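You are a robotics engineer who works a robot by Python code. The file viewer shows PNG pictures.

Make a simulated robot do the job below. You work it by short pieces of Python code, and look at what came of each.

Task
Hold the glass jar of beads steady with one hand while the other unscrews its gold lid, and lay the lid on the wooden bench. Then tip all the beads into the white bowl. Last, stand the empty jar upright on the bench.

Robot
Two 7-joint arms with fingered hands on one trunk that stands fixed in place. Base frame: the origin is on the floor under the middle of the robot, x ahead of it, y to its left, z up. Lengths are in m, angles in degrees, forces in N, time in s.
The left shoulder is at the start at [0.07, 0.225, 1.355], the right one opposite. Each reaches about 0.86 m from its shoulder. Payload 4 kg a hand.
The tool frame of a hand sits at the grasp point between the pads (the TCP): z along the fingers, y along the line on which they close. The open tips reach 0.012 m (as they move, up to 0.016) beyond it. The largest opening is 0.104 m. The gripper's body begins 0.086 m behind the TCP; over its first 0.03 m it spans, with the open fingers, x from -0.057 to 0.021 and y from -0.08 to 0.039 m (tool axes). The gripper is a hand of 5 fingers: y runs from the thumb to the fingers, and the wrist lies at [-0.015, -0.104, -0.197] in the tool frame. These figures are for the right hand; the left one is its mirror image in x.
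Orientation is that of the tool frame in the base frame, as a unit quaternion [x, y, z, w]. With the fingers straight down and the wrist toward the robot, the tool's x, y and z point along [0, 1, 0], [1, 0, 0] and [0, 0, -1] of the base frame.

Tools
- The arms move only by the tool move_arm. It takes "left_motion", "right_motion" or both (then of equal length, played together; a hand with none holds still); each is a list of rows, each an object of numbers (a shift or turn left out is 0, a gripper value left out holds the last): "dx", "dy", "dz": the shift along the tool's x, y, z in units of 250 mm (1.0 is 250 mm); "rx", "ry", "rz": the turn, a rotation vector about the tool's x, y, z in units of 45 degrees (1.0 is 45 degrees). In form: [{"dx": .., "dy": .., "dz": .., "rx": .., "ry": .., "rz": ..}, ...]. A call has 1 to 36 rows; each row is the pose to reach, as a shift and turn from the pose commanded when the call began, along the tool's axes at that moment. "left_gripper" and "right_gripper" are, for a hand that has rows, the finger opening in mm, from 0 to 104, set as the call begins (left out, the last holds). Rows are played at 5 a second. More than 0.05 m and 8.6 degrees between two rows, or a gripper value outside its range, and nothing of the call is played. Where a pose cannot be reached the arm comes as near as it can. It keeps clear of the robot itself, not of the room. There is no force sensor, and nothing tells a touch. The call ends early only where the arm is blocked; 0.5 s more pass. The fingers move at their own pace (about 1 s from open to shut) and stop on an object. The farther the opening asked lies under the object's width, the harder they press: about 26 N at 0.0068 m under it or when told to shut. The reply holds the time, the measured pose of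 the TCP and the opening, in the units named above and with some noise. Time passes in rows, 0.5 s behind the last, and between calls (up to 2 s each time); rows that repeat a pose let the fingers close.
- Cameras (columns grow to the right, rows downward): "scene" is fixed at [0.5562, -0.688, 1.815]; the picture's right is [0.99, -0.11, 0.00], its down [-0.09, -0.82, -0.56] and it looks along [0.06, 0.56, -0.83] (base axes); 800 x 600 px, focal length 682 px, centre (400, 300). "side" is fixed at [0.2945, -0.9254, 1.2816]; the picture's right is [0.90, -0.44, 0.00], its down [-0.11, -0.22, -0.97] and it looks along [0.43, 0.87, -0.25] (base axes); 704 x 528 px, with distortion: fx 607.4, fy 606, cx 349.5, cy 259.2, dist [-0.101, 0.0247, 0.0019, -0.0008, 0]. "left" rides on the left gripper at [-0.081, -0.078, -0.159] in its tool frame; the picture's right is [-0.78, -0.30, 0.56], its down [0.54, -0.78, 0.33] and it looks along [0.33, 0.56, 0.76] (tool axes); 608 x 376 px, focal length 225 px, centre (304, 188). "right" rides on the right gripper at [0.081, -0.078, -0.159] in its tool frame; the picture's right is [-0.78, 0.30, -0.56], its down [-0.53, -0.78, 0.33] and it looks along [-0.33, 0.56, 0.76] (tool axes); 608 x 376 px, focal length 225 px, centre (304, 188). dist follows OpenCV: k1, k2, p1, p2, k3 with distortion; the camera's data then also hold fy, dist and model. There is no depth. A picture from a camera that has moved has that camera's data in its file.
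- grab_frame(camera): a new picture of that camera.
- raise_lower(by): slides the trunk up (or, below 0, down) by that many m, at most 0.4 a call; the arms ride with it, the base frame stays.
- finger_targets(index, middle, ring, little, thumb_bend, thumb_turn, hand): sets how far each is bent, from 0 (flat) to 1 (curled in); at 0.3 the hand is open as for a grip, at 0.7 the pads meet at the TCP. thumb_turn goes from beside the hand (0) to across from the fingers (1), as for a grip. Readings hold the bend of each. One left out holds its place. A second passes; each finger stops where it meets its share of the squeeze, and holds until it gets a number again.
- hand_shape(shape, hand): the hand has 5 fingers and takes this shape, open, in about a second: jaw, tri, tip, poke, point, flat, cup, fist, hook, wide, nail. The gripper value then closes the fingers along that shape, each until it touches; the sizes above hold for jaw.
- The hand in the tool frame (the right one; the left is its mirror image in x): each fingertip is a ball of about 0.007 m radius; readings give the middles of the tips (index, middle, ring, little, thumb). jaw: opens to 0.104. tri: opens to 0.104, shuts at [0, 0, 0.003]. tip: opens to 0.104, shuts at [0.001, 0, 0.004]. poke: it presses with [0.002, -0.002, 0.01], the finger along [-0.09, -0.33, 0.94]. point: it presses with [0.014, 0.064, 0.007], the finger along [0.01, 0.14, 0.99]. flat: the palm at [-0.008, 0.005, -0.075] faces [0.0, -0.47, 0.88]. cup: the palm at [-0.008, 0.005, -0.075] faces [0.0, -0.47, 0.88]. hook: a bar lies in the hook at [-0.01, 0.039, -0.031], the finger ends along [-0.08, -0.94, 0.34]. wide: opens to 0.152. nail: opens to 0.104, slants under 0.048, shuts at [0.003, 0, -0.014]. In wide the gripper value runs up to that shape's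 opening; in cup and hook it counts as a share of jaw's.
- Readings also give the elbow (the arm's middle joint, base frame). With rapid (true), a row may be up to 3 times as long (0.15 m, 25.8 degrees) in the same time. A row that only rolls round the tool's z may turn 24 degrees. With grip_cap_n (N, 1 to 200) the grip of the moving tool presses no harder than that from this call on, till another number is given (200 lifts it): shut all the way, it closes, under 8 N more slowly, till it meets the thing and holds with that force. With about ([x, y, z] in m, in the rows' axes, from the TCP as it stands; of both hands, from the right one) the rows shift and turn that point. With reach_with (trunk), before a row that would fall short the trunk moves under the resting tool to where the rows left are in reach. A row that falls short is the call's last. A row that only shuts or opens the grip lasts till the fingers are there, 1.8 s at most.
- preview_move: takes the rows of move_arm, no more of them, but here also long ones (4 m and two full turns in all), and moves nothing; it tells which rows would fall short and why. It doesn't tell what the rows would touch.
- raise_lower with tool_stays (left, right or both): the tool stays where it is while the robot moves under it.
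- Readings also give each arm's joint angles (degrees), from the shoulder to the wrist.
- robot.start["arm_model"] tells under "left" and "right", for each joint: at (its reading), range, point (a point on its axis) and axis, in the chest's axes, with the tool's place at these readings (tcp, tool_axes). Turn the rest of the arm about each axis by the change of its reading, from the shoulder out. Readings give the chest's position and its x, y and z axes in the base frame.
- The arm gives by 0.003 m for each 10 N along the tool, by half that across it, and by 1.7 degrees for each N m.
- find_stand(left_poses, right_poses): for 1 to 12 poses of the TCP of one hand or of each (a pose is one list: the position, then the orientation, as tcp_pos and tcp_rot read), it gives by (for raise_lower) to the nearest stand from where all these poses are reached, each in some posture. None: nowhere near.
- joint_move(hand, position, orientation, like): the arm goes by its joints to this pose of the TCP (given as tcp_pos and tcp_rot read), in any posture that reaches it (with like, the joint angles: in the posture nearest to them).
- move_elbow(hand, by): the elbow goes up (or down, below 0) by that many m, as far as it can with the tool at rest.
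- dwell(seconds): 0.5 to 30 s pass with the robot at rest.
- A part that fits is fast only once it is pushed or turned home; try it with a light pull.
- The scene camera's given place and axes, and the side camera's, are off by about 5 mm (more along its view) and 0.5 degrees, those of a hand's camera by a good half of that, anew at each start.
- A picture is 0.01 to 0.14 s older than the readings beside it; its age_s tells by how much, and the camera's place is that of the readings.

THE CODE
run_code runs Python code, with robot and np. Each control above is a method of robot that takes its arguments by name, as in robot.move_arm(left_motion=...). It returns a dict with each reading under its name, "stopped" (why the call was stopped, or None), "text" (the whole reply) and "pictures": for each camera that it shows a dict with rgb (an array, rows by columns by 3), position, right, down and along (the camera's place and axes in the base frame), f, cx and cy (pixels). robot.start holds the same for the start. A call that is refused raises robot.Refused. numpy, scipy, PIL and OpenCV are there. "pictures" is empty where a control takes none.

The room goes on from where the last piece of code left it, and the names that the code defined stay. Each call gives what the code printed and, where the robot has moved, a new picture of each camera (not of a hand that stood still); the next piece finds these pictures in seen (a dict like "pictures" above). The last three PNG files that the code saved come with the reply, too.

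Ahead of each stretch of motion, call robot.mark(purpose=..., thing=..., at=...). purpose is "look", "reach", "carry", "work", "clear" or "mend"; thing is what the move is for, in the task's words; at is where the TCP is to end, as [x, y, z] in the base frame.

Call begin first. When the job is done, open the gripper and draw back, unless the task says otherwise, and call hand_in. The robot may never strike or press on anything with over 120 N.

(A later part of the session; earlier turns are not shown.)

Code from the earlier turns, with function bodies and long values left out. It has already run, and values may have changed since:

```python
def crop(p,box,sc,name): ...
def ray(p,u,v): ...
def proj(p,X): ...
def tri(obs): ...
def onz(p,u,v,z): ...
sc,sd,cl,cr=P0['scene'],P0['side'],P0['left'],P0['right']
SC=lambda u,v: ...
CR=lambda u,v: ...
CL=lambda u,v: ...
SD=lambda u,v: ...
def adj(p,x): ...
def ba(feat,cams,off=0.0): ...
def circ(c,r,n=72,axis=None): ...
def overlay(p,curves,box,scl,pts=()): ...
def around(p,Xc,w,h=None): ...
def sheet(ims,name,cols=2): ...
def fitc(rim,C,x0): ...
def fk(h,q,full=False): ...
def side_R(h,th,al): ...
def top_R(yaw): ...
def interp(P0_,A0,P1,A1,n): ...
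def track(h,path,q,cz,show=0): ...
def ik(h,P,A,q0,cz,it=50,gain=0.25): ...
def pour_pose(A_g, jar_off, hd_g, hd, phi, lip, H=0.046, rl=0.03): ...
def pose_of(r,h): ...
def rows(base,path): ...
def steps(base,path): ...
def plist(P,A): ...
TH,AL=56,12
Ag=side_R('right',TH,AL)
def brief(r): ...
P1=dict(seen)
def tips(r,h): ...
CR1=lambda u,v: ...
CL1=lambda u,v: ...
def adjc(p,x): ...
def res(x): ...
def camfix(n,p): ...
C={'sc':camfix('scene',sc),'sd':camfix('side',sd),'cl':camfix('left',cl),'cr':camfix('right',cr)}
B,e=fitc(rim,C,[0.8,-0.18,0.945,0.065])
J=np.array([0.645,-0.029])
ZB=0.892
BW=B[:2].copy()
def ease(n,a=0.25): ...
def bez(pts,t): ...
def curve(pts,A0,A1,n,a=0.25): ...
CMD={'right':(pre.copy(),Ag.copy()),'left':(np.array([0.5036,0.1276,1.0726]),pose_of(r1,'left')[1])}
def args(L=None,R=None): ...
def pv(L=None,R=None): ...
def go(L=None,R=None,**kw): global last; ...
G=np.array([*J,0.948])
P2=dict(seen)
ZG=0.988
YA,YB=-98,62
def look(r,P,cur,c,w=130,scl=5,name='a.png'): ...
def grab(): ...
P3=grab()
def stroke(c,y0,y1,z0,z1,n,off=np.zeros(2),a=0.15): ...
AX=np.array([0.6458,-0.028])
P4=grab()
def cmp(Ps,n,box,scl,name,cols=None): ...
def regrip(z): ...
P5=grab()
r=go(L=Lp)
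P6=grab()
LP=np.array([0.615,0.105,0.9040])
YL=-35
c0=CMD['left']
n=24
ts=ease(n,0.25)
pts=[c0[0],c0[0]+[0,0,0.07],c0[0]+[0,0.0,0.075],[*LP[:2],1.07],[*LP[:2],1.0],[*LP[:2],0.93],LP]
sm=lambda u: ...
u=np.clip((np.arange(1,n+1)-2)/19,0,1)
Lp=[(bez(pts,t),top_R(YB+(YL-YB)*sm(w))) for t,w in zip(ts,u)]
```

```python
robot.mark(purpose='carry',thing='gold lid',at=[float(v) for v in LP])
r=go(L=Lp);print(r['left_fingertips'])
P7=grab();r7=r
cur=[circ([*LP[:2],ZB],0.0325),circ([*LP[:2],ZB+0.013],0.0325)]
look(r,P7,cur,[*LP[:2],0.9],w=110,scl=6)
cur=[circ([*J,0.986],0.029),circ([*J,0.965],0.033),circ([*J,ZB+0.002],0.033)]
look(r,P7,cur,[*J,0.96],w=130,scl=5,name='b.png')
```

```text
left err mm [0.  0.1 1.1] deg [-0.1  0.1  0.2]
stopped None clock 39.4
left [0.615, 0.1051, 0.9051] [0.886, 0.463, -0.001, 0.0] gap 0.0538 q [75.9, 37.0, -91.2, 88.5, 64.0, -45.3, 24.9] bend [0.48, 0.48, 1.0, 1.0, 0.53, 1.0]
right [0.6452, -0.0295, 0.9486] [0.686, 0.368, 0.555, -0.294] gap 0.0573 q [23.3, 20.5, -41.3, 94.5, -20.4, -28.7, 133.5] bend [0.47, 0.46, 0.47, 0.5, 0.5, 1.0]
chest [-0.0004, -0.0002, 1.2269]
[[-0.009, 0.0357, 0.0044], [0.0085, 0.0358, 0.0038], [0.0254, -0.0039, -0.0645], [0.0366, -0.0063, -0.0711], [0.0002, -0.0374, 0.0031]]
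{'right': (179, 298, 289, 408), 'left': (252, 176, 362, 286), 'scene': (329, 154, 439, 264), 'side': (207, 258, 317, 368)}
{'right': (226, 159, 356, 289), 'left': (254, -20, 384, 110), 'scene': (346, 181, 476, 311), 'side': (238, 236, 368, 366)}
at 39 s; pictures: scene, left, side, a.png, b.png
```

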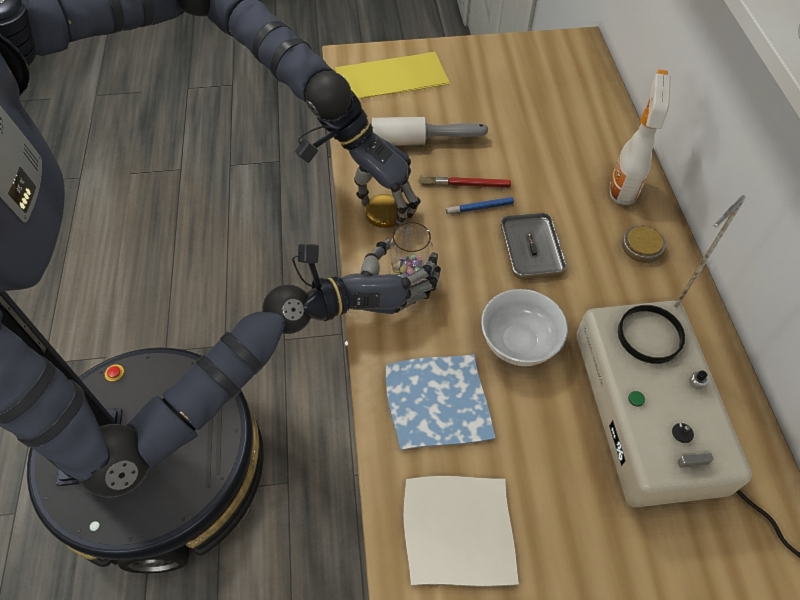

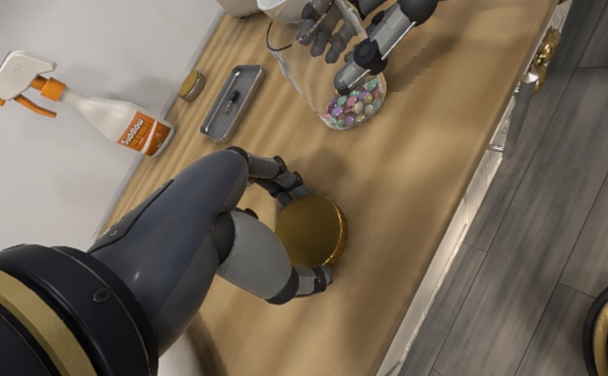

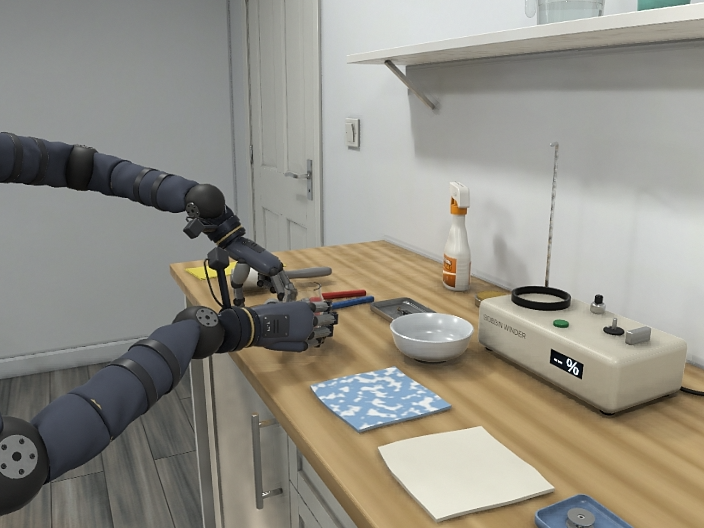

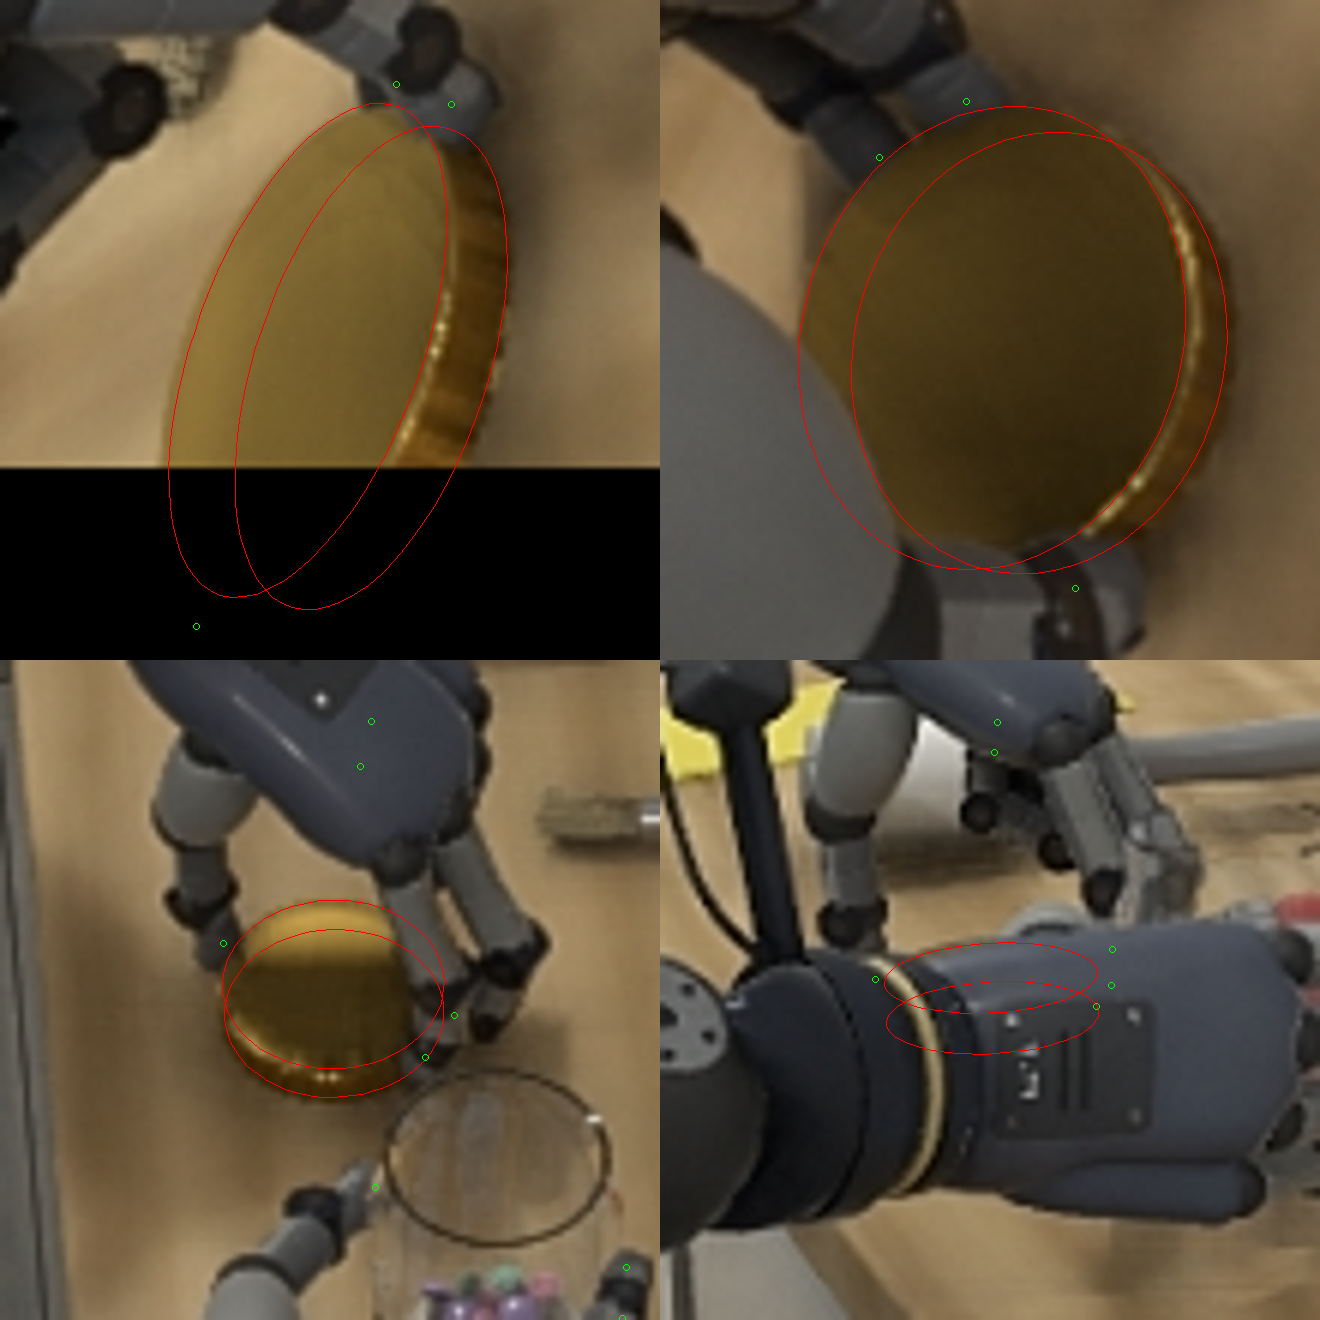

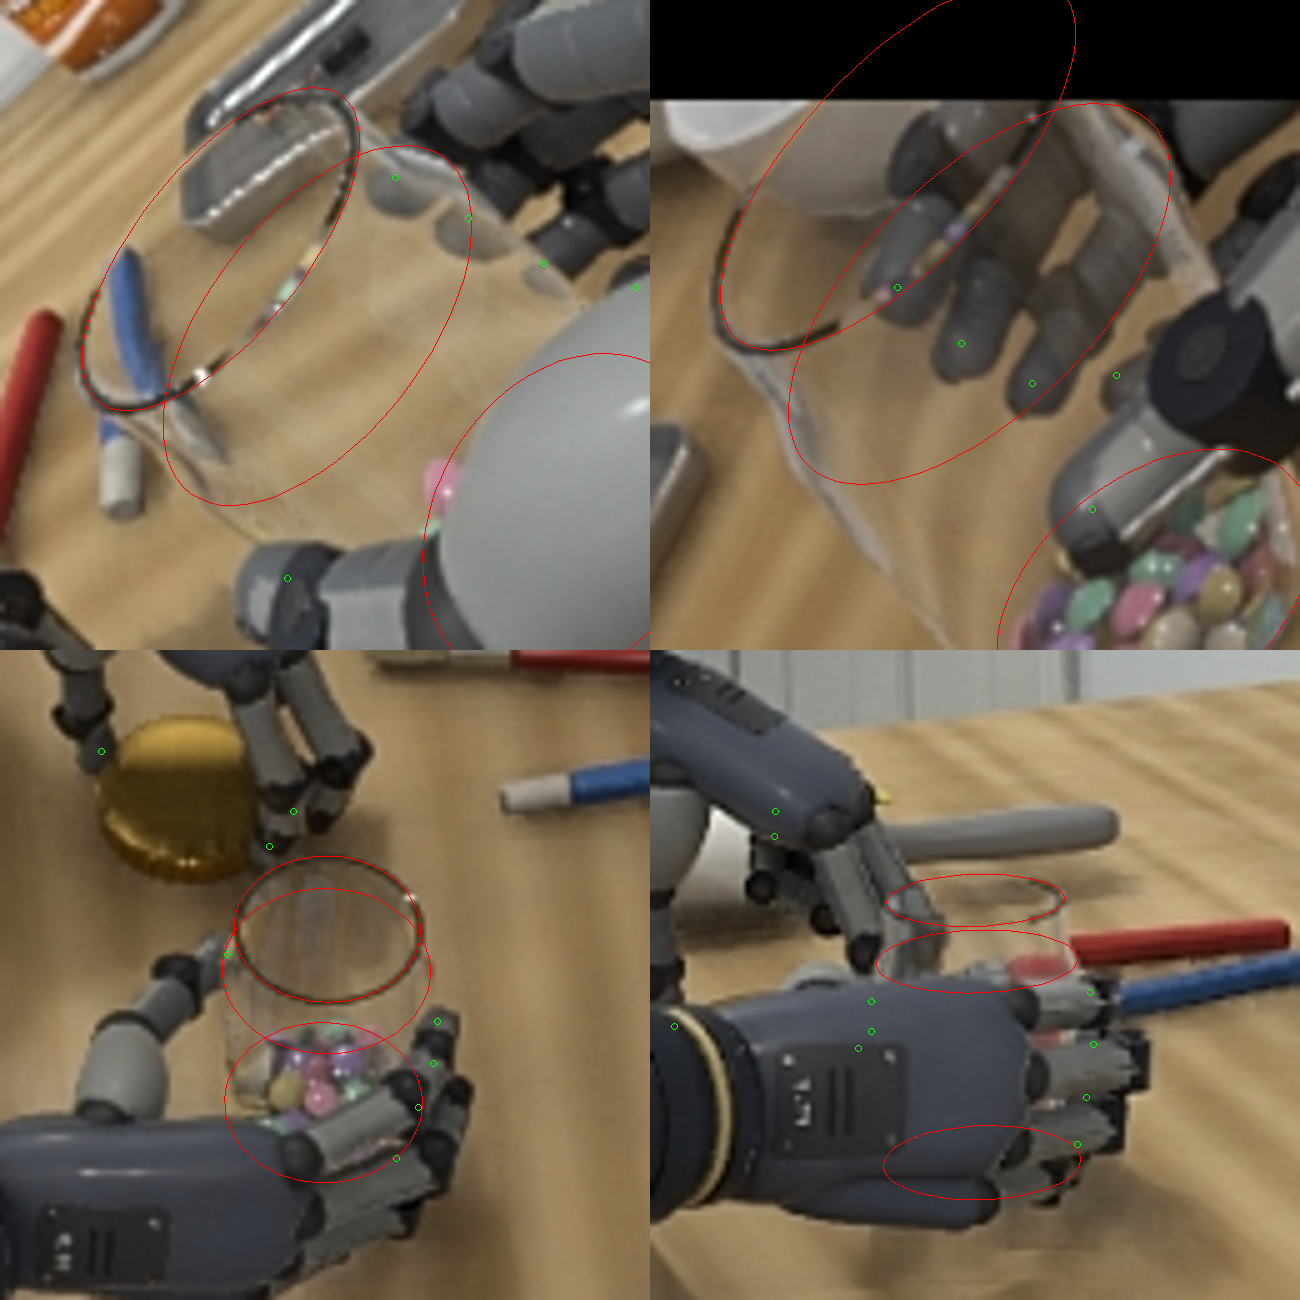

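```python
c0=CMD['left'];LU=np.array([0.595,0.125,1.04])
robot.mark(purpose='clear',thing='gold lid',at=[float(v) for v in LU])
Lp=[c0,c0]+curve([c0[0],c0[0]+[0,0,0.07],LU],c0[1],top_R(-42),9,a=0.3)
r=go(L=Lp,left_gripper=90)
print('winder foot',tri([(C['sd'],160+957/3,230+335/3),(C['sc'],300+556/2,20+628/2)]))
W1=tri([(C['sd'],160+1172/3,230+357/3),(camfix('right',P1['right']),190+809/4,235/4)]);W2=tri([(C['sd'],160+1271/3,230+402/3),(camfix('right',P1['right']),190+922/4,135/4)]);print('display',W1,W2)
# spheres of the right hand in its tool frame
HS=np.array([[0,-0.0375,0.003,0.009],[0,-0.046,-0.015,0.011],[0,-0.048,-0.045,0.012],[0,-0.042,-0.07,0.017],[0,-0.03,-0.095,0.018],
 [0.081,-0.078,-0.159,0.028],[0.05,-0.078,-0.16,0.012],[-0.015,-0.104,-0.197,0.042],[-0.015,-0.065,-0.145,0.04],[0.005,0.02,-0.08,0.02],[-0.04,0.02,-0.075,0.02],[-0.04,-0.02,-0.11,0.02],[0.003,-0.02,-0.11,0.02]]
 +[[x,y,z,0.01] for x in(0.008,-0.011,-0.028) for y,z in((0.038,0.003),(0.05,-0.012),(0.055,-0.035),(0.04,-0.06))]+[[-0.043,y,z,0.009] for y,z in((0.036,-0.011),(0.042,-0.03),(0.035,-0.05))])
jp=np.concatenate([circ([0,0,z],rr,36) for z,rr in[(0.038,0.030),(0.028,0.030)]+[(z,0.0335) for z in np.arange(0.018,-0.057,-0.0074)]])
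JT=jp@Ag   # jar surface in the tool frame
prof=np.array([[0,0.899],[0.028,0.899],[0.04,0.903],[0.05,0.911],[0.058,0.923],[0.062,0.934],[0.0645,0.9402]])
prof=np.concatenate([np.linspace(a,b,8) for a,b in zip(prof,prof[1:])])
def clear(P,A):
    out=[]
    for pts,rad in((P+JT@A.T,0),(P+HS[:,:3]@A.T,HS[:,3])):
        rz=np.c_[np.linalg.norm(pts[:,:2]-BW,axis=1),pts[:,2]]
        db=(np.linalg.norm(rz[:,None]-prof[None],axis=2).min(1)-rad).min()
        dz=(pts[:,2]-rad-ZB)[pts[:,0]+rad>0.53].min()
        dw=(np.linalg.norm(np.maximum(0,np.c_[0.875-pts[:,0],pts[:,1]+0.17,pts[:,2]-0.98]),axis=1)-rad).min()
        out+=[db,dz,dw]
    return (np.array(out)*1000).round()
HD=93;dd=np.array([np.cos(np.radians(HD)),np.sin(np.radians(HD))])
def PP(phi):
    z=np.interp(phi,[50,60,75,90,105,120,135,150],[0.995,0.983,0.967,0.954,0.944,0.938,0.937,0.940])
    b=np.interp(phi,[50,90,120,150],[0.025,0.024,0.020,0.020])
    return pour_pose(Ag,np.zeros(3),TH+40,HD,phi,[*(BW-b*dd+[-0.002,0]),z],0.038,0.029)
for f in range(50,151,10):print(f,PP(f)[0].round(3),clear(*PP(f)))
```

```text
left err mm [0.1 1.6 0.6] deg [-0.1 -0.2 -0.1]
stopped None clock 42.8
left [0.5951, 0.1266, 1.0406] [0.914, 0.406, 0.001, 0.001] gap 0.0909 q [87.0, 43.8, -84.4, 95.9, 81.1, -57.3, 11.7] bend [0.35, 0.36, 0.95, 0.96, 0.35, 0.98]
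right [0.6451, -0.0296, 0.9485] [0.686, 0.368, 0.555, -0.294] gap 0.0568 q [23.0, 20.3, -41.2, 94.2, -20.8, -28.3, 133.6] bend [0.46, 0.46, 0.47, 0.5, 0.51, 0.99]
chest [0.0007, 0.0009, 1.2302]
winder foot (array([ 0.889 , -0.1827,  0.8996]), [0.0001, 0.0001])
display (array([ 0.8816, -0.3483,  0.9507]), [0.0001, 0.0001]) (array([ 0.8835, -0.4065,  0.9506]), [0.0004, 0.0004])
50 [ 0.8   -0.251  0.993] [12. 39. 39. 23. 71. 38.]
60 [ 0.8   -0.251  0.989] [13. 40. 39. 17. 65. 39.]
70 [ 0.8   -0.249  0.987] [12. 44. 39. 13. 61. 41.]
80 [ 0.8   -0.245  0.985] [11. 50. 39. 10. 58. 41.]
90 [ 0.8   -0.241  0.983] [ 9. 58. 39.  8. 56. 40.]
100 [ 0.799 -0.234  0.982] [10. 54. 40.  8. 56. 39.]
110 [ 0.799 -0.226  0.982] [12. 49. 42.  9. 57. 39.]
120 [ 0.799 -0.217  0.982] [16. 45. 43. 11. 55. 38.]
130 [ 0.798 -0.209  0.984] [22. 45. 43. 17. 35. 38.]
140 [ 0.798 -0.201  0.986] [28. 45. 44. 21. 16. 38.]
150 [ 0.797 -0.193  0.987] [34. 48. 44. 26. -2. 38.]
at 43 s; pictures: scene, left, side
```

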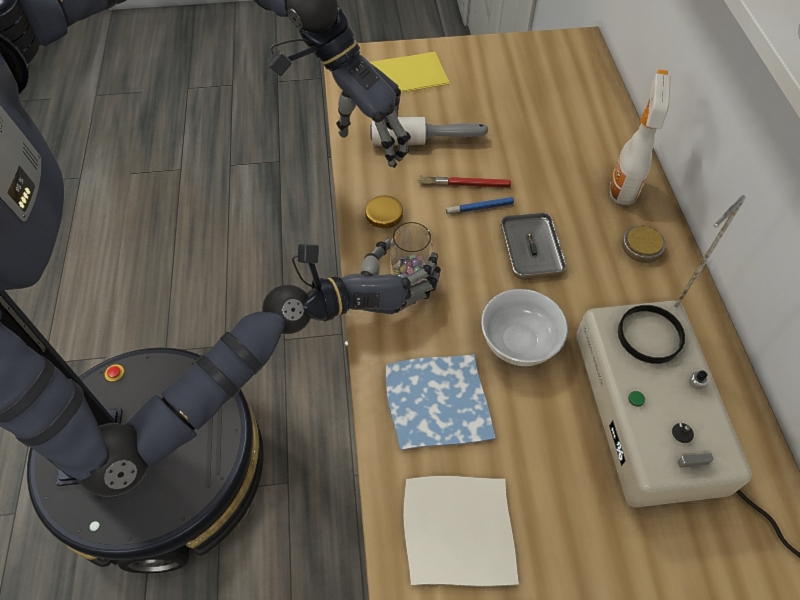

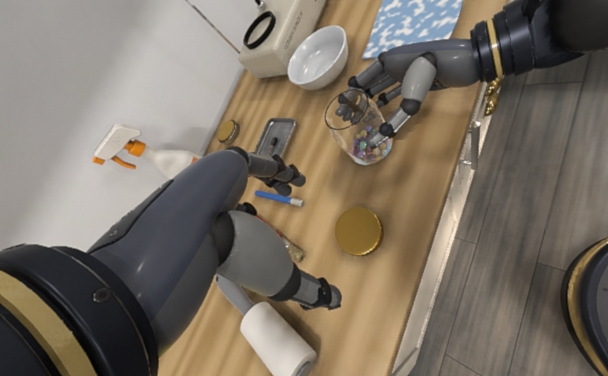

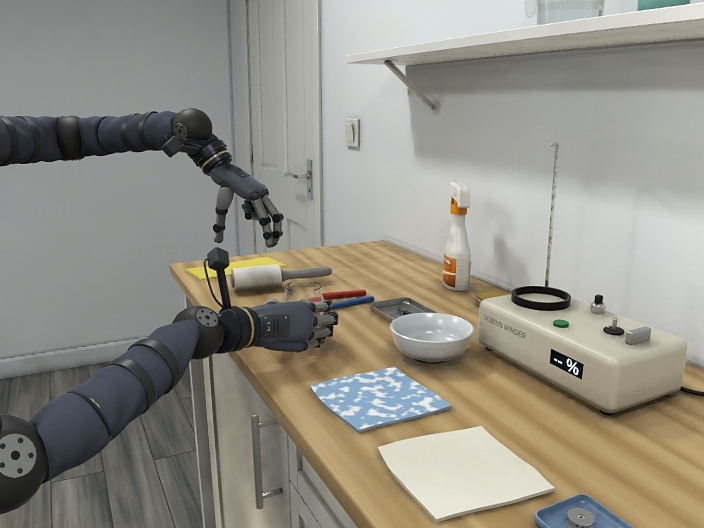

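```python
from scipy.interpolate import PchipInterpolator as PC
REL=37;HD=93;dd=np.array([np.cos(np.radians(HD)),np.sin(np.radians(HD))])
def PP(phi):
    z=PC([40,50,60,75,90,105,120,135,150],[1.012,0.998,0.986,0.970,0.957,0.947,0.942,0.944,0.956])(phi)
    b=PC([40,90,120,150],[0.026,0.024,0.019,0.017])(phi)
    return pour_pose(Ag,np.zeros(3),TH+REL,HD,phi,[*(BW-b*dd+[-0.001,0]),float(z)],0.038,0.029)
def tiltR(phi):return PP(phi)[1] if phi>=40 else pour_pose(Ag,np.zeros(3),TH+REL,HD,phi,[0,0,0])[1]
def carry_path(n,phi1=60):
    E=PP(phi1)[0];pts=[G,G+[0,0,0.07],[0.66,-0.10,1.04],[0.72,-0.25,1.03],[0.785,-0.262,1.005],E]
    return [(bez(pts,t),tiltR(phi1*float(sm((t-0.18)/0.9)/sm(0.82/0.9)))) for t in ease(n,0.2)]
Rp=carry_path(24)
for P,A in Rp:print(P.round(3),round(np.degrees(np.arccos((A@Ag.T)[2,2].clip(-1,1)))),clear(P,A))
for f in range(60,151,10):print(f,PP(f)[0].round(3),clear(*PP(f)))
print(steps(CMD['right'],Rp))
print(robot.preview_move(**args(R=Rp+[PP(f) for f in range(70,151,10)]))['text'])
o_=track('right',Rp+[PP(f) for f in range(70,151,10)],r['right_joint angles'],1.23,show=4)
```

```text
[ 0.645 -0.029  0.95 ] 0 [117.   2. 236.  82.   9. 209.]
[ 0.645 -0.029  0.955] 0 [116.   7. 236.  82.  15. 209.]
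[ 0.645 -0.031  0.964] 0 [115.  16. 235.  80.  23. 208.]
[ 0.646 -0.034  0.975] 0 [112.  27. 232.  79.  34. 206.]
[ 0.648 -0.042  0.987] 0 [105.  39. 227.  76.  46. 202.]
[ 0.652 -0.053  0.998] 0 [ 95.  50. 218.  73.  57. 195.]
[ 0.657 -0.068  1.007] 1 [ 83.  58. 207.  68.  66. 186.]
[ 0.663 -0.084  1.013] 3 [ 68.  64. 194.  62.  74. 176.]
[ 0.67  -0.103  1.018] 5 [ 54.  67. 180.  57.  81. 165.]
[ 0.679 -0.123  1.021] 9 [ 41.  69. 166.  51.  87. 156.]
[ 0.689 -0.143  1.023] 13 [ 32.  69. 152.  50.  92. 147.]
[ 0.7   -0.164  1.024] 18 [ 26.  68. 141.  52.  96. 137.]
[ 0.712 -0.183  1.023] 23 [ 21.  66. 129.  55. 100. 126.]
[ 0.724 -0.201  1.021] 28 [ 17.  64. 116.  58. 102. 114.]
[ 0.736 -0.217  1.018] 33 [ 14.  61. 104.  60. 103. 102.]
[ 0.749 -0.23   1.015] 39 [13. 58. 91. 53. 98. 90.]
[ 0.761 -0.24   1.011] 44 [18. 55. 79. 47. 92. 78.]
[ 0.772 -0.248  1.007] 48 [21. 52. 67. 40. 87. 67.]
[ 0.783 -0.252  1.002] 53 [22. 50. 57. 34. 81. 57.]
[ 0.791 -0.254  0.998] 56 [21. 47. 48. 29. 76. 48.]
[ 0.796 -0.254  0.996] 58 [19. 45. 43. 25. 73. 43.]
[ 0.799 -0.253  0.994] 59 [17. 44. 40. 23. 71. 40.]
[ 0.801 -0.252  0.992] 60 [16. 43. 38. 22. 70. 38.]
[ 0.801 -0.252  0.992] 60 [16. 43. 38. 21. 69. 37.]
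60 [ 0.801 -0.252  0.992] [16. 43. 38. 21. 69. 37.]
70 [ 0.801 -0.25   0.989] [15. 47. 37. 17. 65. 39.]
80 [ 0.801 -0.246  0.987] [13. 53. 38. 14. 62. 39.]
90 [ 0.801 -0.241  0.986] [12. 61. 38. 12. 60. 39.]
100 [ 0.8   -0.234  0.985] [12. 57. 40. 11. 59. 38.]
110 [ 0.8   -0.225  0.985] [15. 52. 41. 13. 61. 37.]
120 [ 0.8   -0.216  0.986] [20. 49. 42. 16. 64. 37.]
130 [ 0.799 -0.207  0.99 ] [28. 50. 43. 24. 46. 38.]
140 [ 0.799 -0.198  0.994] [36. 54. 43. 31. 29. 39.]
150 [ 0.798 -0.19   1.003] [43. 64. 44. 43. 18. 42.]
(np.float64(0.023), np.float64(5.32))
every row is in reach
right fingertips at the last pose, as now bent (base frame): [[0.831, -0.169, 1.008], [0.829, -0.175, 1.025], [0.824, -0.178, 1.04], [0.813, -0.176, 1.056], [0.771, -0.213, 0.99]]
0 [ 16.  10. -27.  94.  -7. -25. 106.] 0.0 elb [ 0.18 -0.27  0.92] wr [ 0.449 -0.133  0.976]
4 [ 15.   5. -18.  99.   6. -31.  86.] 0.0 elb [ 0.17 -0.24  0.92] wr [ 0.452 -0.146  1.013]
8 [ 21.  13. -16. 100.  16. -37.  81.] 0.0 elb [ 0.2  -0.3   0.94] wr [ 0.474 -0.205  1.053]
12 [ 30.  24. -18.  93.  24. -39.  68.] 0.0 elb [ 0.24 -0.36  0.98] wr [ 0.515 -0.27   1.083]
16 [ 40.  28. -24.  80.  24. -37.  53.] 0.0 elb [ 0.27 -0.37  1.01] wr [ 0.563 -0.301  1.095]
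20 [ 45.  25. -27.  69.  18. -34.  44.] 0.0 elb [ 0.3  -0.36  1.03] wr [ 0.597 -0.292  1.089]
24 [ 46.  23. -29.  69.   7. -36.  41.] 0.0 elb [ 0.3  -0.34  1.03] wr [ 0.601 -0.267  1.087]
28 [ 47.  17. -38.  68. -24. -44.  32.] 0.0 elb [ 0.32 -0.31  1.02] wr [ 0.596 -0.179  1.064]
32 [ 50.  10. -49.  61. -48. -49.  19.] 0.0 elb [ 0.33 -0.27  1.03] wr [ 0.592 -0.106  1.028]
at 43 s; pictures: scene, side
```

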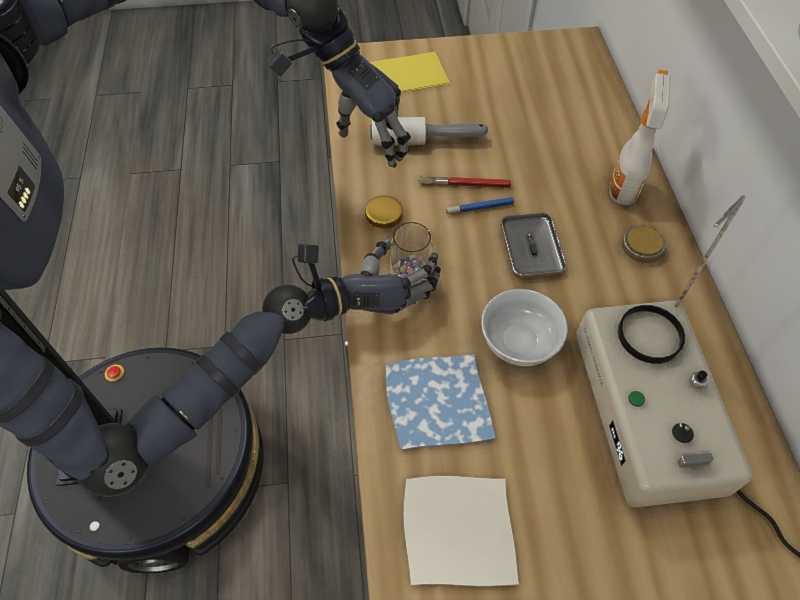

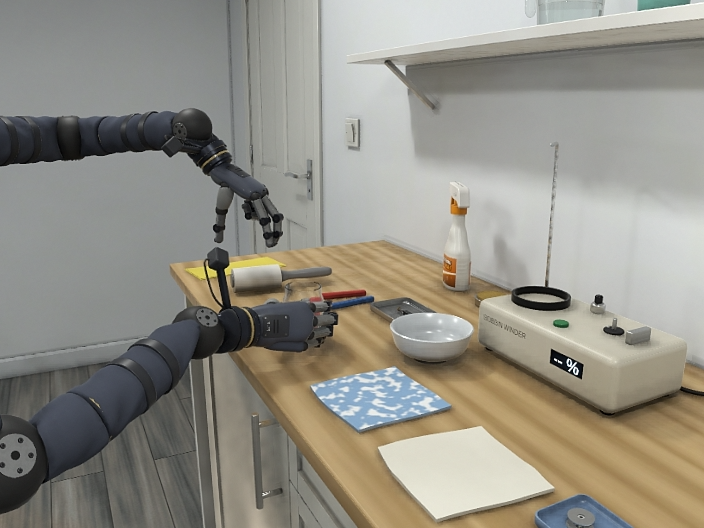

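```python
def carry_pts(E):return [G,G+[0,0,0.07],[0.66,-0.10,1.055],[0.72,-0.255,1.05],[0.785,-0.262,1.01],E]
def carry_path(n,phi1=60):
    pts=carry_pts(PP(phi1)[0])
    return [(bez(pts,t),tiltR(phi1*float(sm((t-0.18)/0.9)/sm(0.82/0.9)))) for t in ease(n,0.2)]
Rp=carry_path(24);print(np.min([clear(*p) for p in Rp[3:]],0))
robot.mark(purpose='carry',thing='glass jar of beads',at=[float(v) for v in Rp[-1][0]])
r=go(R=Rp);print(r['right_fingertips'])
def jarcur(r):
    P,A=pose_of(r,'right');T=A@Ag.T
    return [P+circ([0,0,z],rr)@T.T for z,rr in((0.038,0.029),(-0.054,0.033))]+[circ(B[:3],B[3])]
P8=grab();r8=r
look(r,P8,jarcur(r),[0.8,-0.22,0.97],w=160,scl=4)
```

```text
[16. 28. 38. 21. 35. 37.]
right err mm [ 1.   0.9 -0.9] deg [0.2 0.2 0.2]
stopped None clock 47.9
left [0.5952, 0.1258, 1.0387] [0.914, 0.406, 0.001, 0.001] gap 0.0909 q [87.5, 43.9, -84.5, 96.0, 81.5, -57.4, 11.7] bend [0.35, 0.36, 0.95, 0.96, 0.35, 0.98]
right [0.8024, -0.2509, 0.9912] [0.727, 0.602, 0.317, 0.094] gap 0.057 q [65.4, 38.0, -71.5, 67.9, 12.2, -28.1, 85.6] bend [0.46, 0.46, 0.47, 0.5, 0.51, 1.0]
chest [0.0016, 0.0001, 1.225]
[[0.0065, 0.038, 0.0033], [-0.0111, 0.0389, 0.0033], [-0.0273, 0.0364, 0.0], [-0.0421, 0.0357, -0.0109], [0.0, -0.0389, 0.0029]]
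{'right': (178, 166, 338, 326), 'left': (233, -58, 393, 102), 'scene': (454, 257, 614, 417), 'side': (368, 236, 528, 396)}
at 48 s; pictures: scene, right, side, a.png
```

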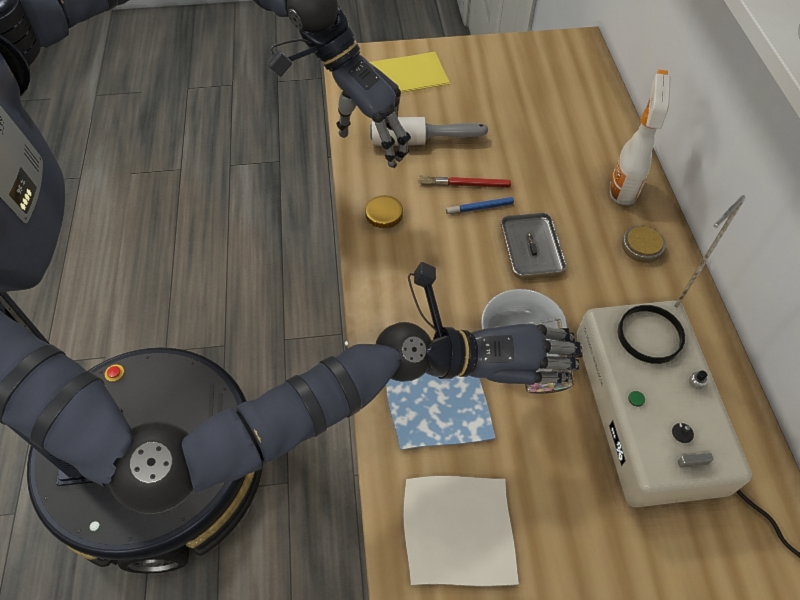

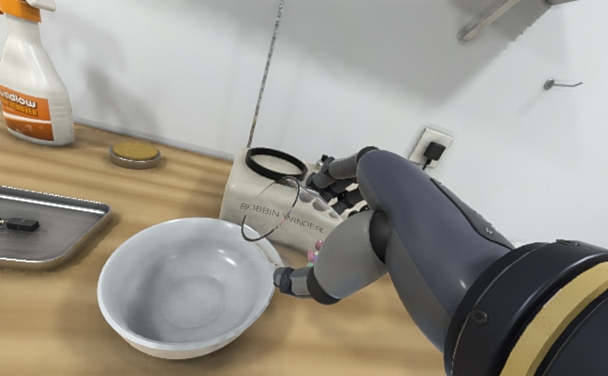

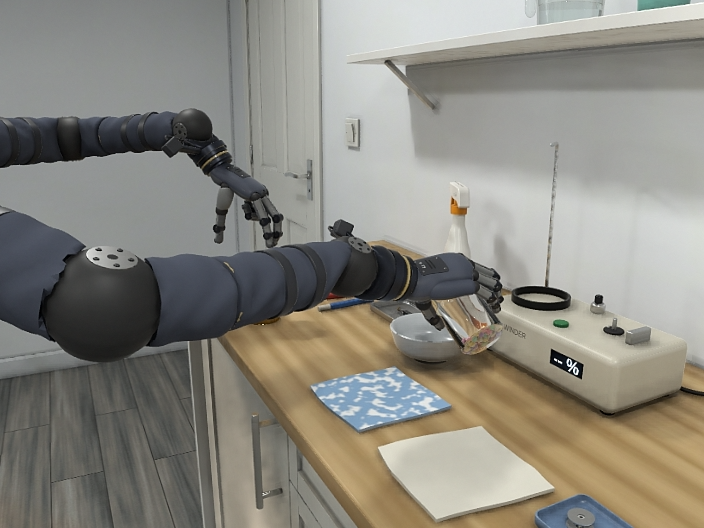

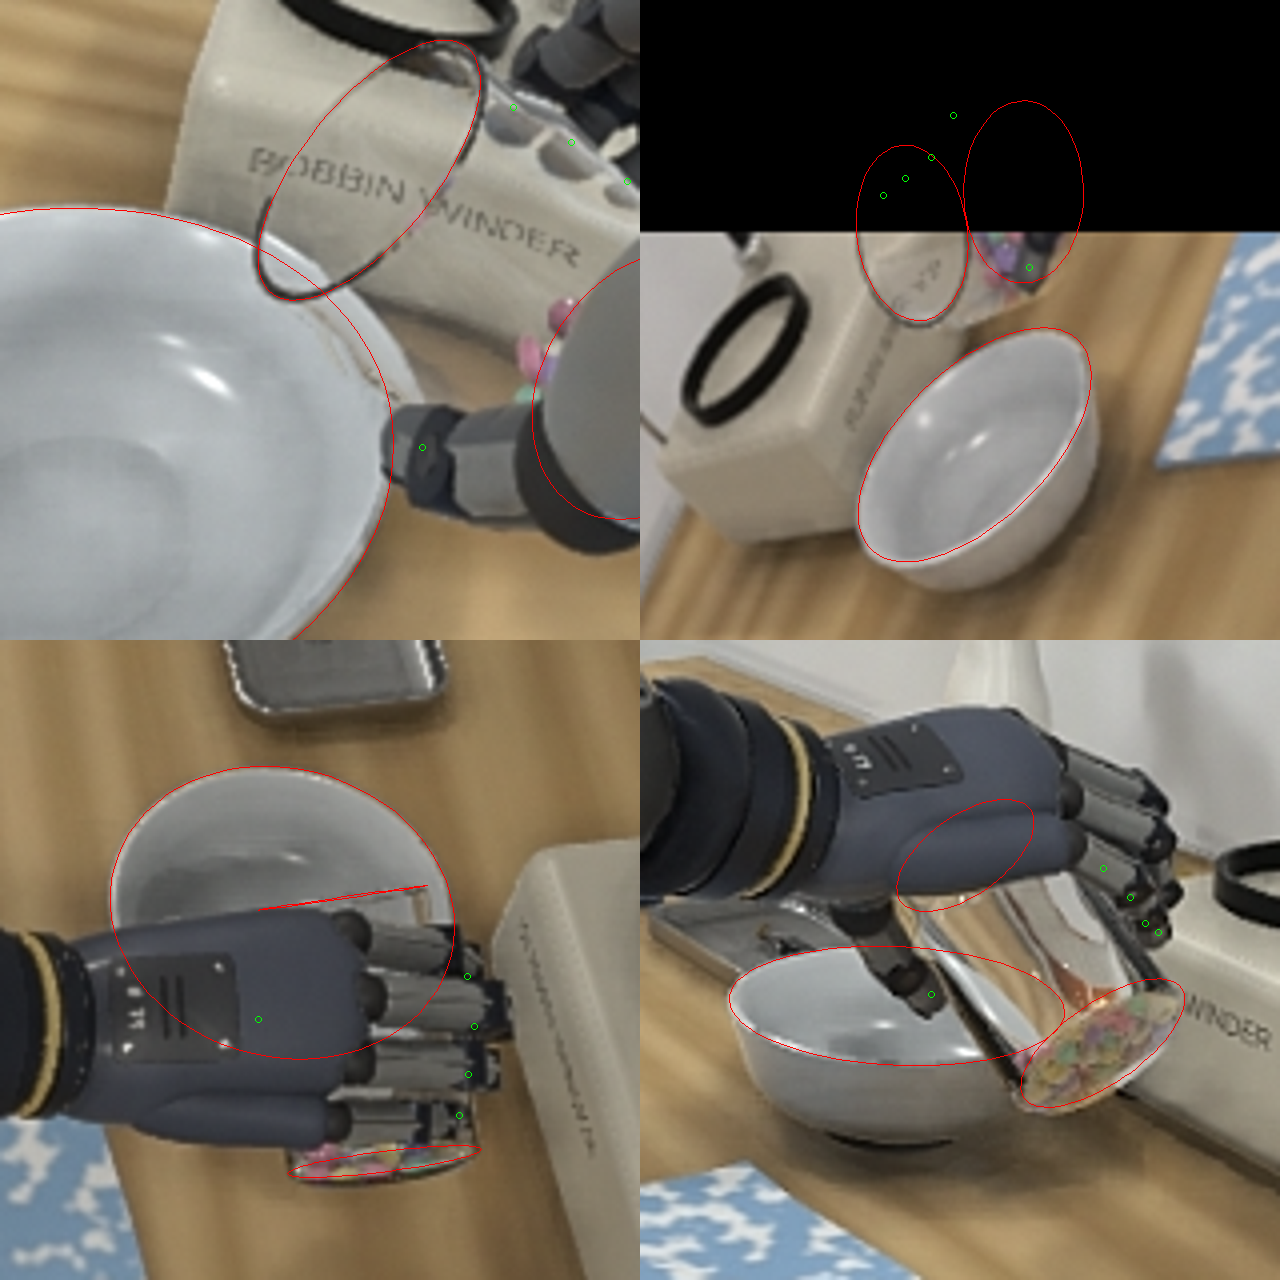

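```python
ph=PC([0,2,8,34,36],[60,63,81,126,128])(np.arange(1,37))
Rp=[PP(float(f)) for f in ph];print(steps(CMD['right'],Rp))
robot.mark(purpose='work',thing='beads',at=[float(v) for v in Rp[-1][0]])
r=go(R=Rp);print(r['right_fingertips'])
P9=grab();r9=r
crop(P9['right'],(120,120,400,376),4,'a.png')
look(r,P9,[],[0.8,-0.19,0.95],w=130,scl=5,name='b.png')
```

```text
(np.float64(0.0015), np.float64(3.43))
right err mm [-0.1 -0.5  0.2] deg [ 0.1 -0.2  0. ]
stopped None clock 55.6
left [0.5952, 0.1259, 1.0387] [0.914, 0.406, 0.001, 0.001] gap 0.0909 q [87.6, 43.9, -85.2, 96.0, 81.5, -56.9, 11.8] bend [0.35, 0.36, 0.95, 0.96, 0.35, 0.98]
right [0.7991, -0.2096, 0.9891] [0.54, 0.672, -0.05, 0.504] gap 0.0567 q [72.2, 23.0, -92.5, 65.3, -14.0, -57.8, 57.0] bend [0.46, 0.46, 0.48, 0.52, 0.52, 0.99]
chest [0.0005, -0.0004, 1.2287]
[[0.0065, 0.038, 0.0033], [-0.0111, 0.0377, 0.0039], [-0.0269, 0.0362, 0.0001], [-0.0428, 0.0315, -0.0132], [0.0021, -0.0381, 0.0034]]
{'right': (187, 156, 317, 286), 'left': (248, -20, 378, 110), 'scene': (463, 261, 593, 391), 'side': (372, 257, 502, 387)}
at 56 s; pictures: scene, right, side, a.png, b.png
```

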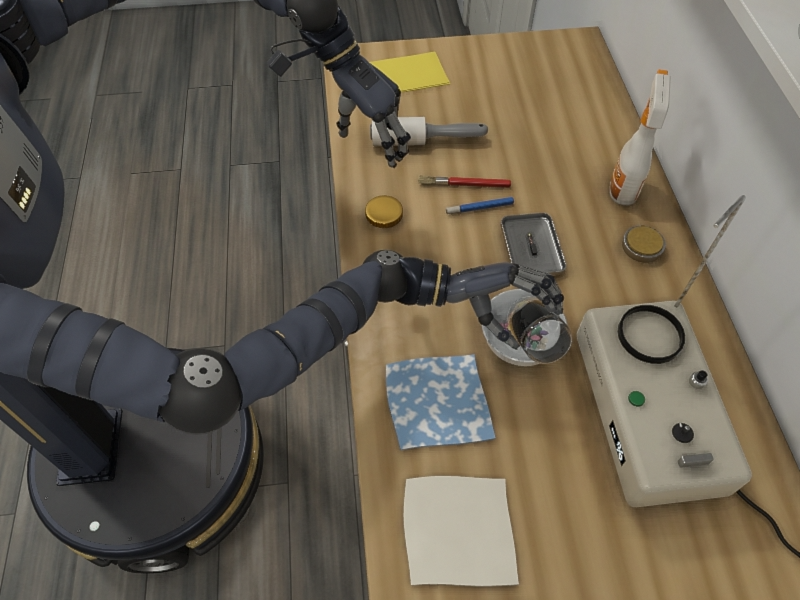

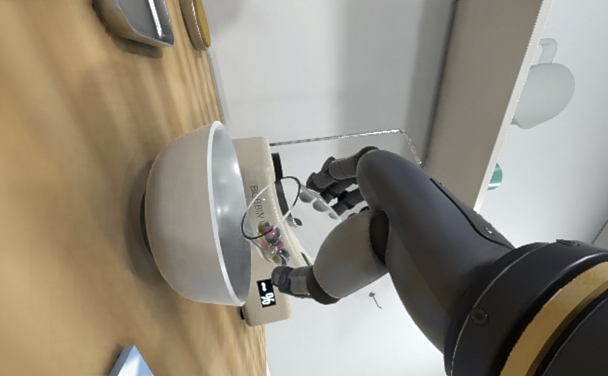

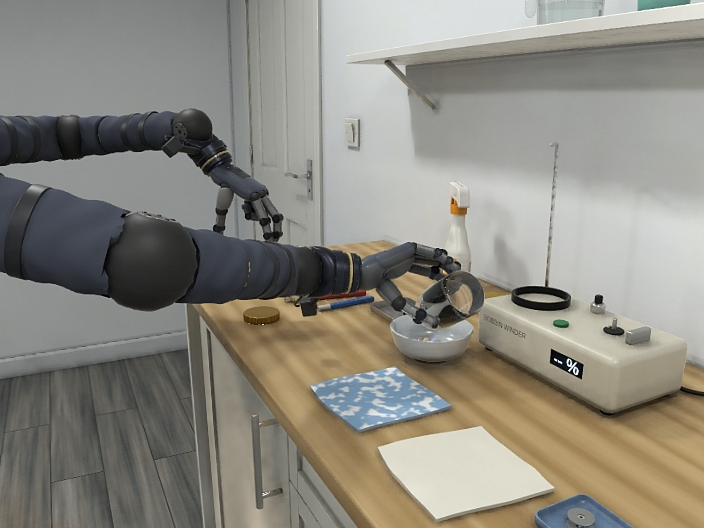

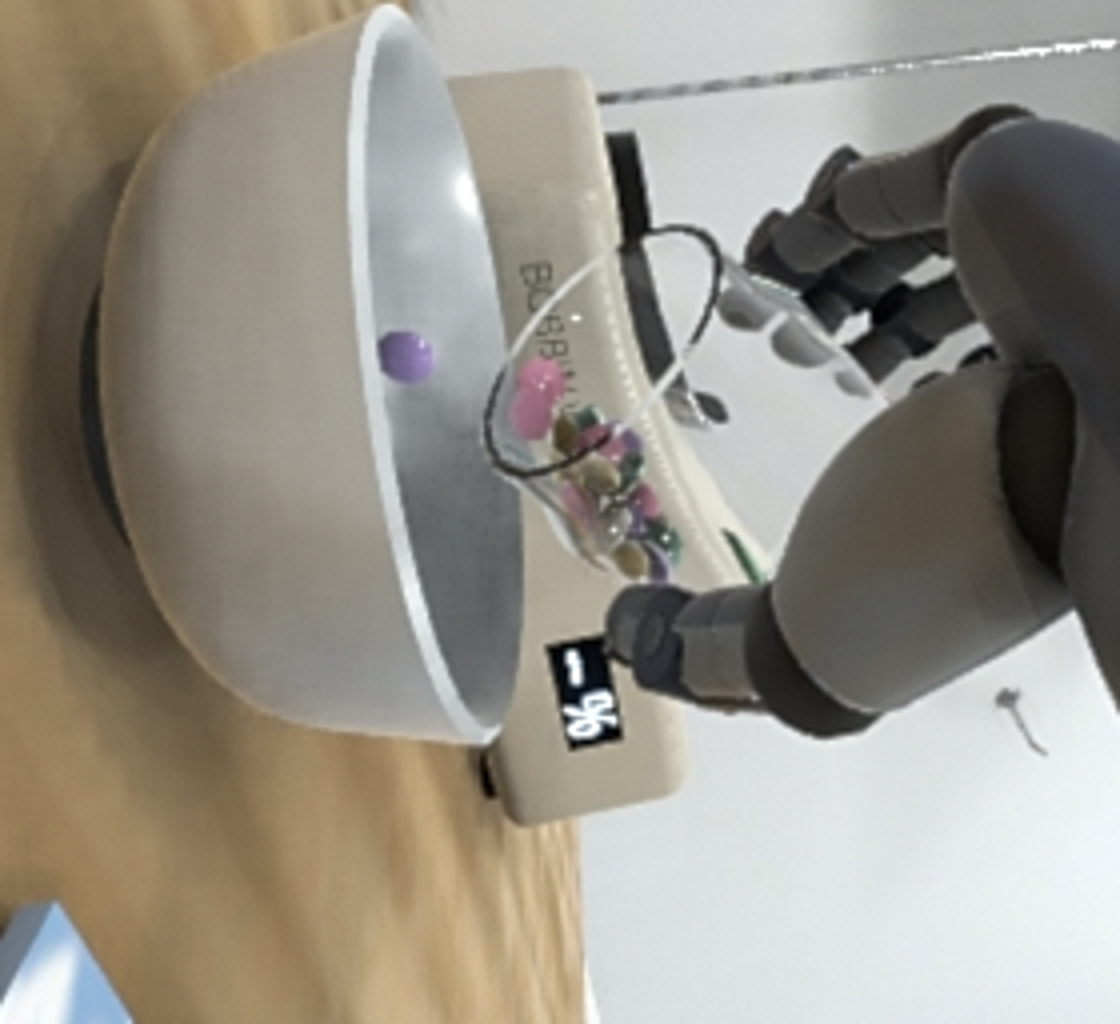

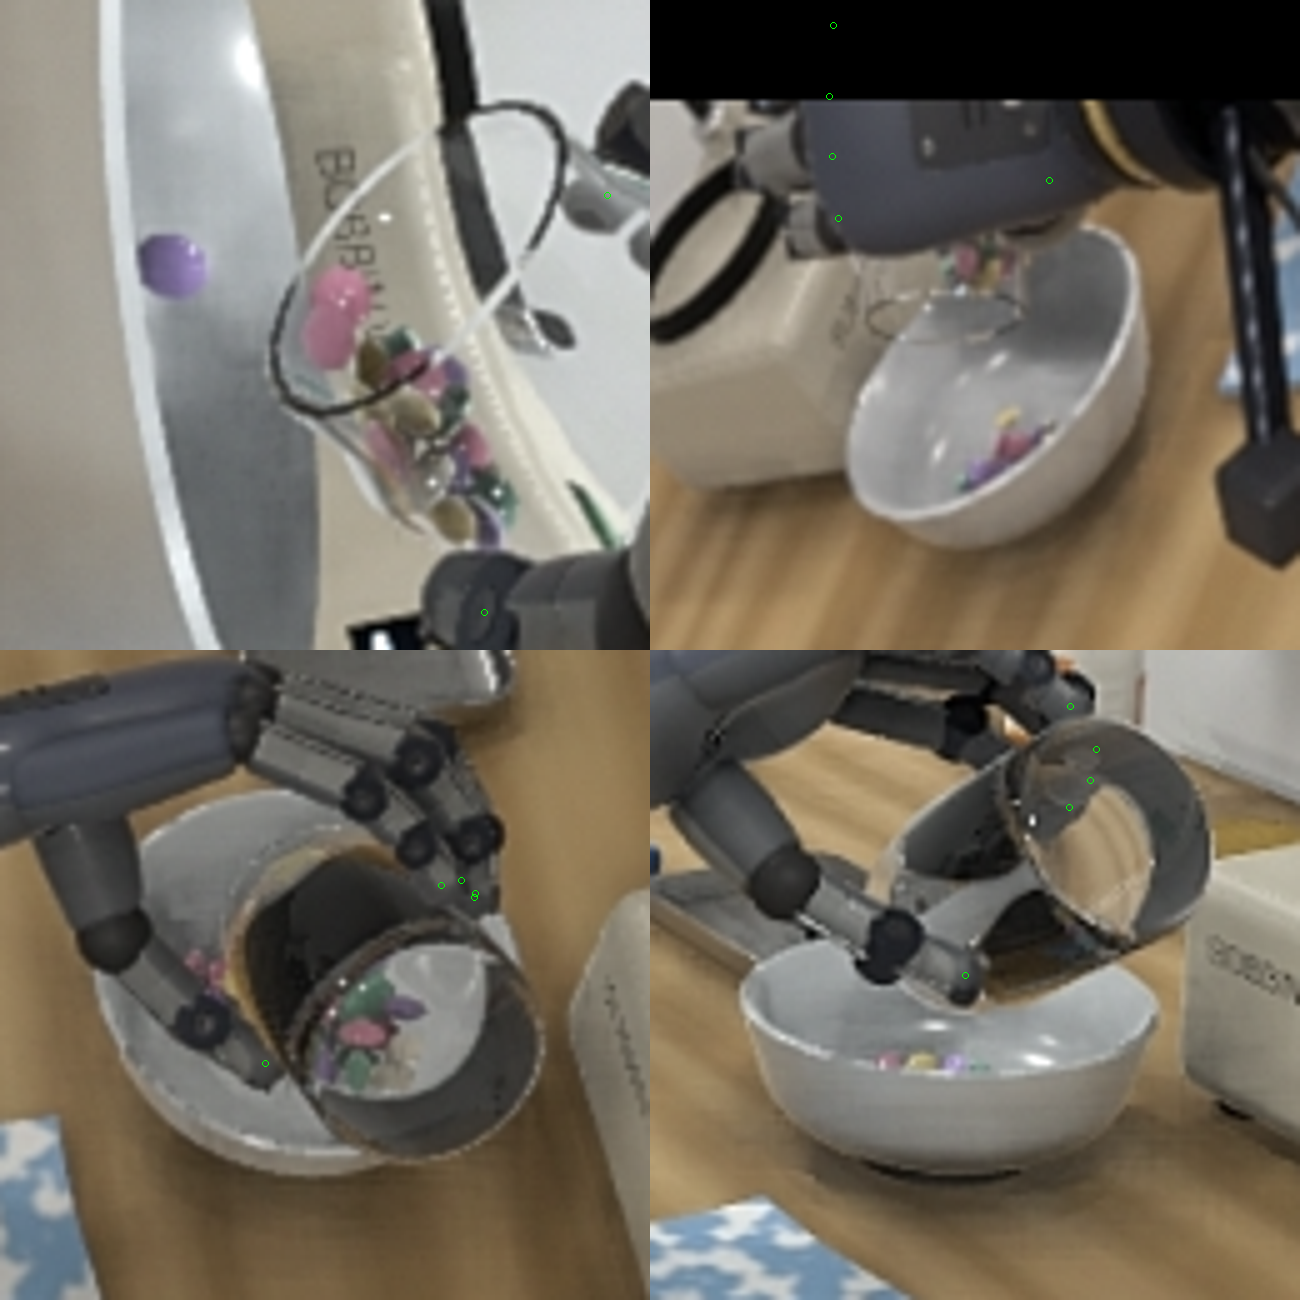

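```python
Rp=[PP(128+18*float(t)) for t in ease(12,0.2)];print(clear(*Rp[-1]))
robot.mark(purpose='work',thing='beads',at=[float(v) for v in Rp[-1][0]])
r=go(R=Rp+[Rp[-1]]*2);print(r['right_fingertips'])
P10=grab();r10=r
crop(P10['right'],(120,120,400,376),4,'a.png')
look(r,P10,[],[0.8,-0.19,0.95],w=130,scl=5,name='b.png')
```

```text
[41. 59. 44. 38. 22. 41.]
right err mm [ 0.5  1.  -0.4] deg [0.  0.1 0.2]
stopped None clock 59.4
left [0.5952, 0.1259, 1.0387] [0.914, 0.406, 0.001, 0.001] gap 0.0909 q [87.6, 43.9, -85.2, 96.0, 81.5, -56.9, 11.8] bend [0.35, 0.36, 0.95, 0.96, 0.35, 0.98]
right [0.7989, -0.1921, 0.999] [0.454, 0.653, -0.151, 0.587] gap 0.0567 q [73.0, 18.1, -97.4, 61.7, -18.1, -62.4, 46.1] bend [0.46, 0.46, 0.48, 0.52, 0.52, 0.99]
chest [0.0005, -0.0005, 1.2287]
[[0.0065, 0.038, 0.0033], [-0.0111, 0.0377, 0.0039], [-0.0269, 0.0362, 0.0001], [-0.0428, 0.0315, -0.0132], [0.0021, -0.0381, 0.0034]]
{'right': (177, 159, 307, 289), 'left': (248, -20, 378, 110), 'scene': (463, 261, 593, 391), 'side': (372, 257, 502, 387)}
at 59 s; pictures: scene, right, side, a.png, b.png
```

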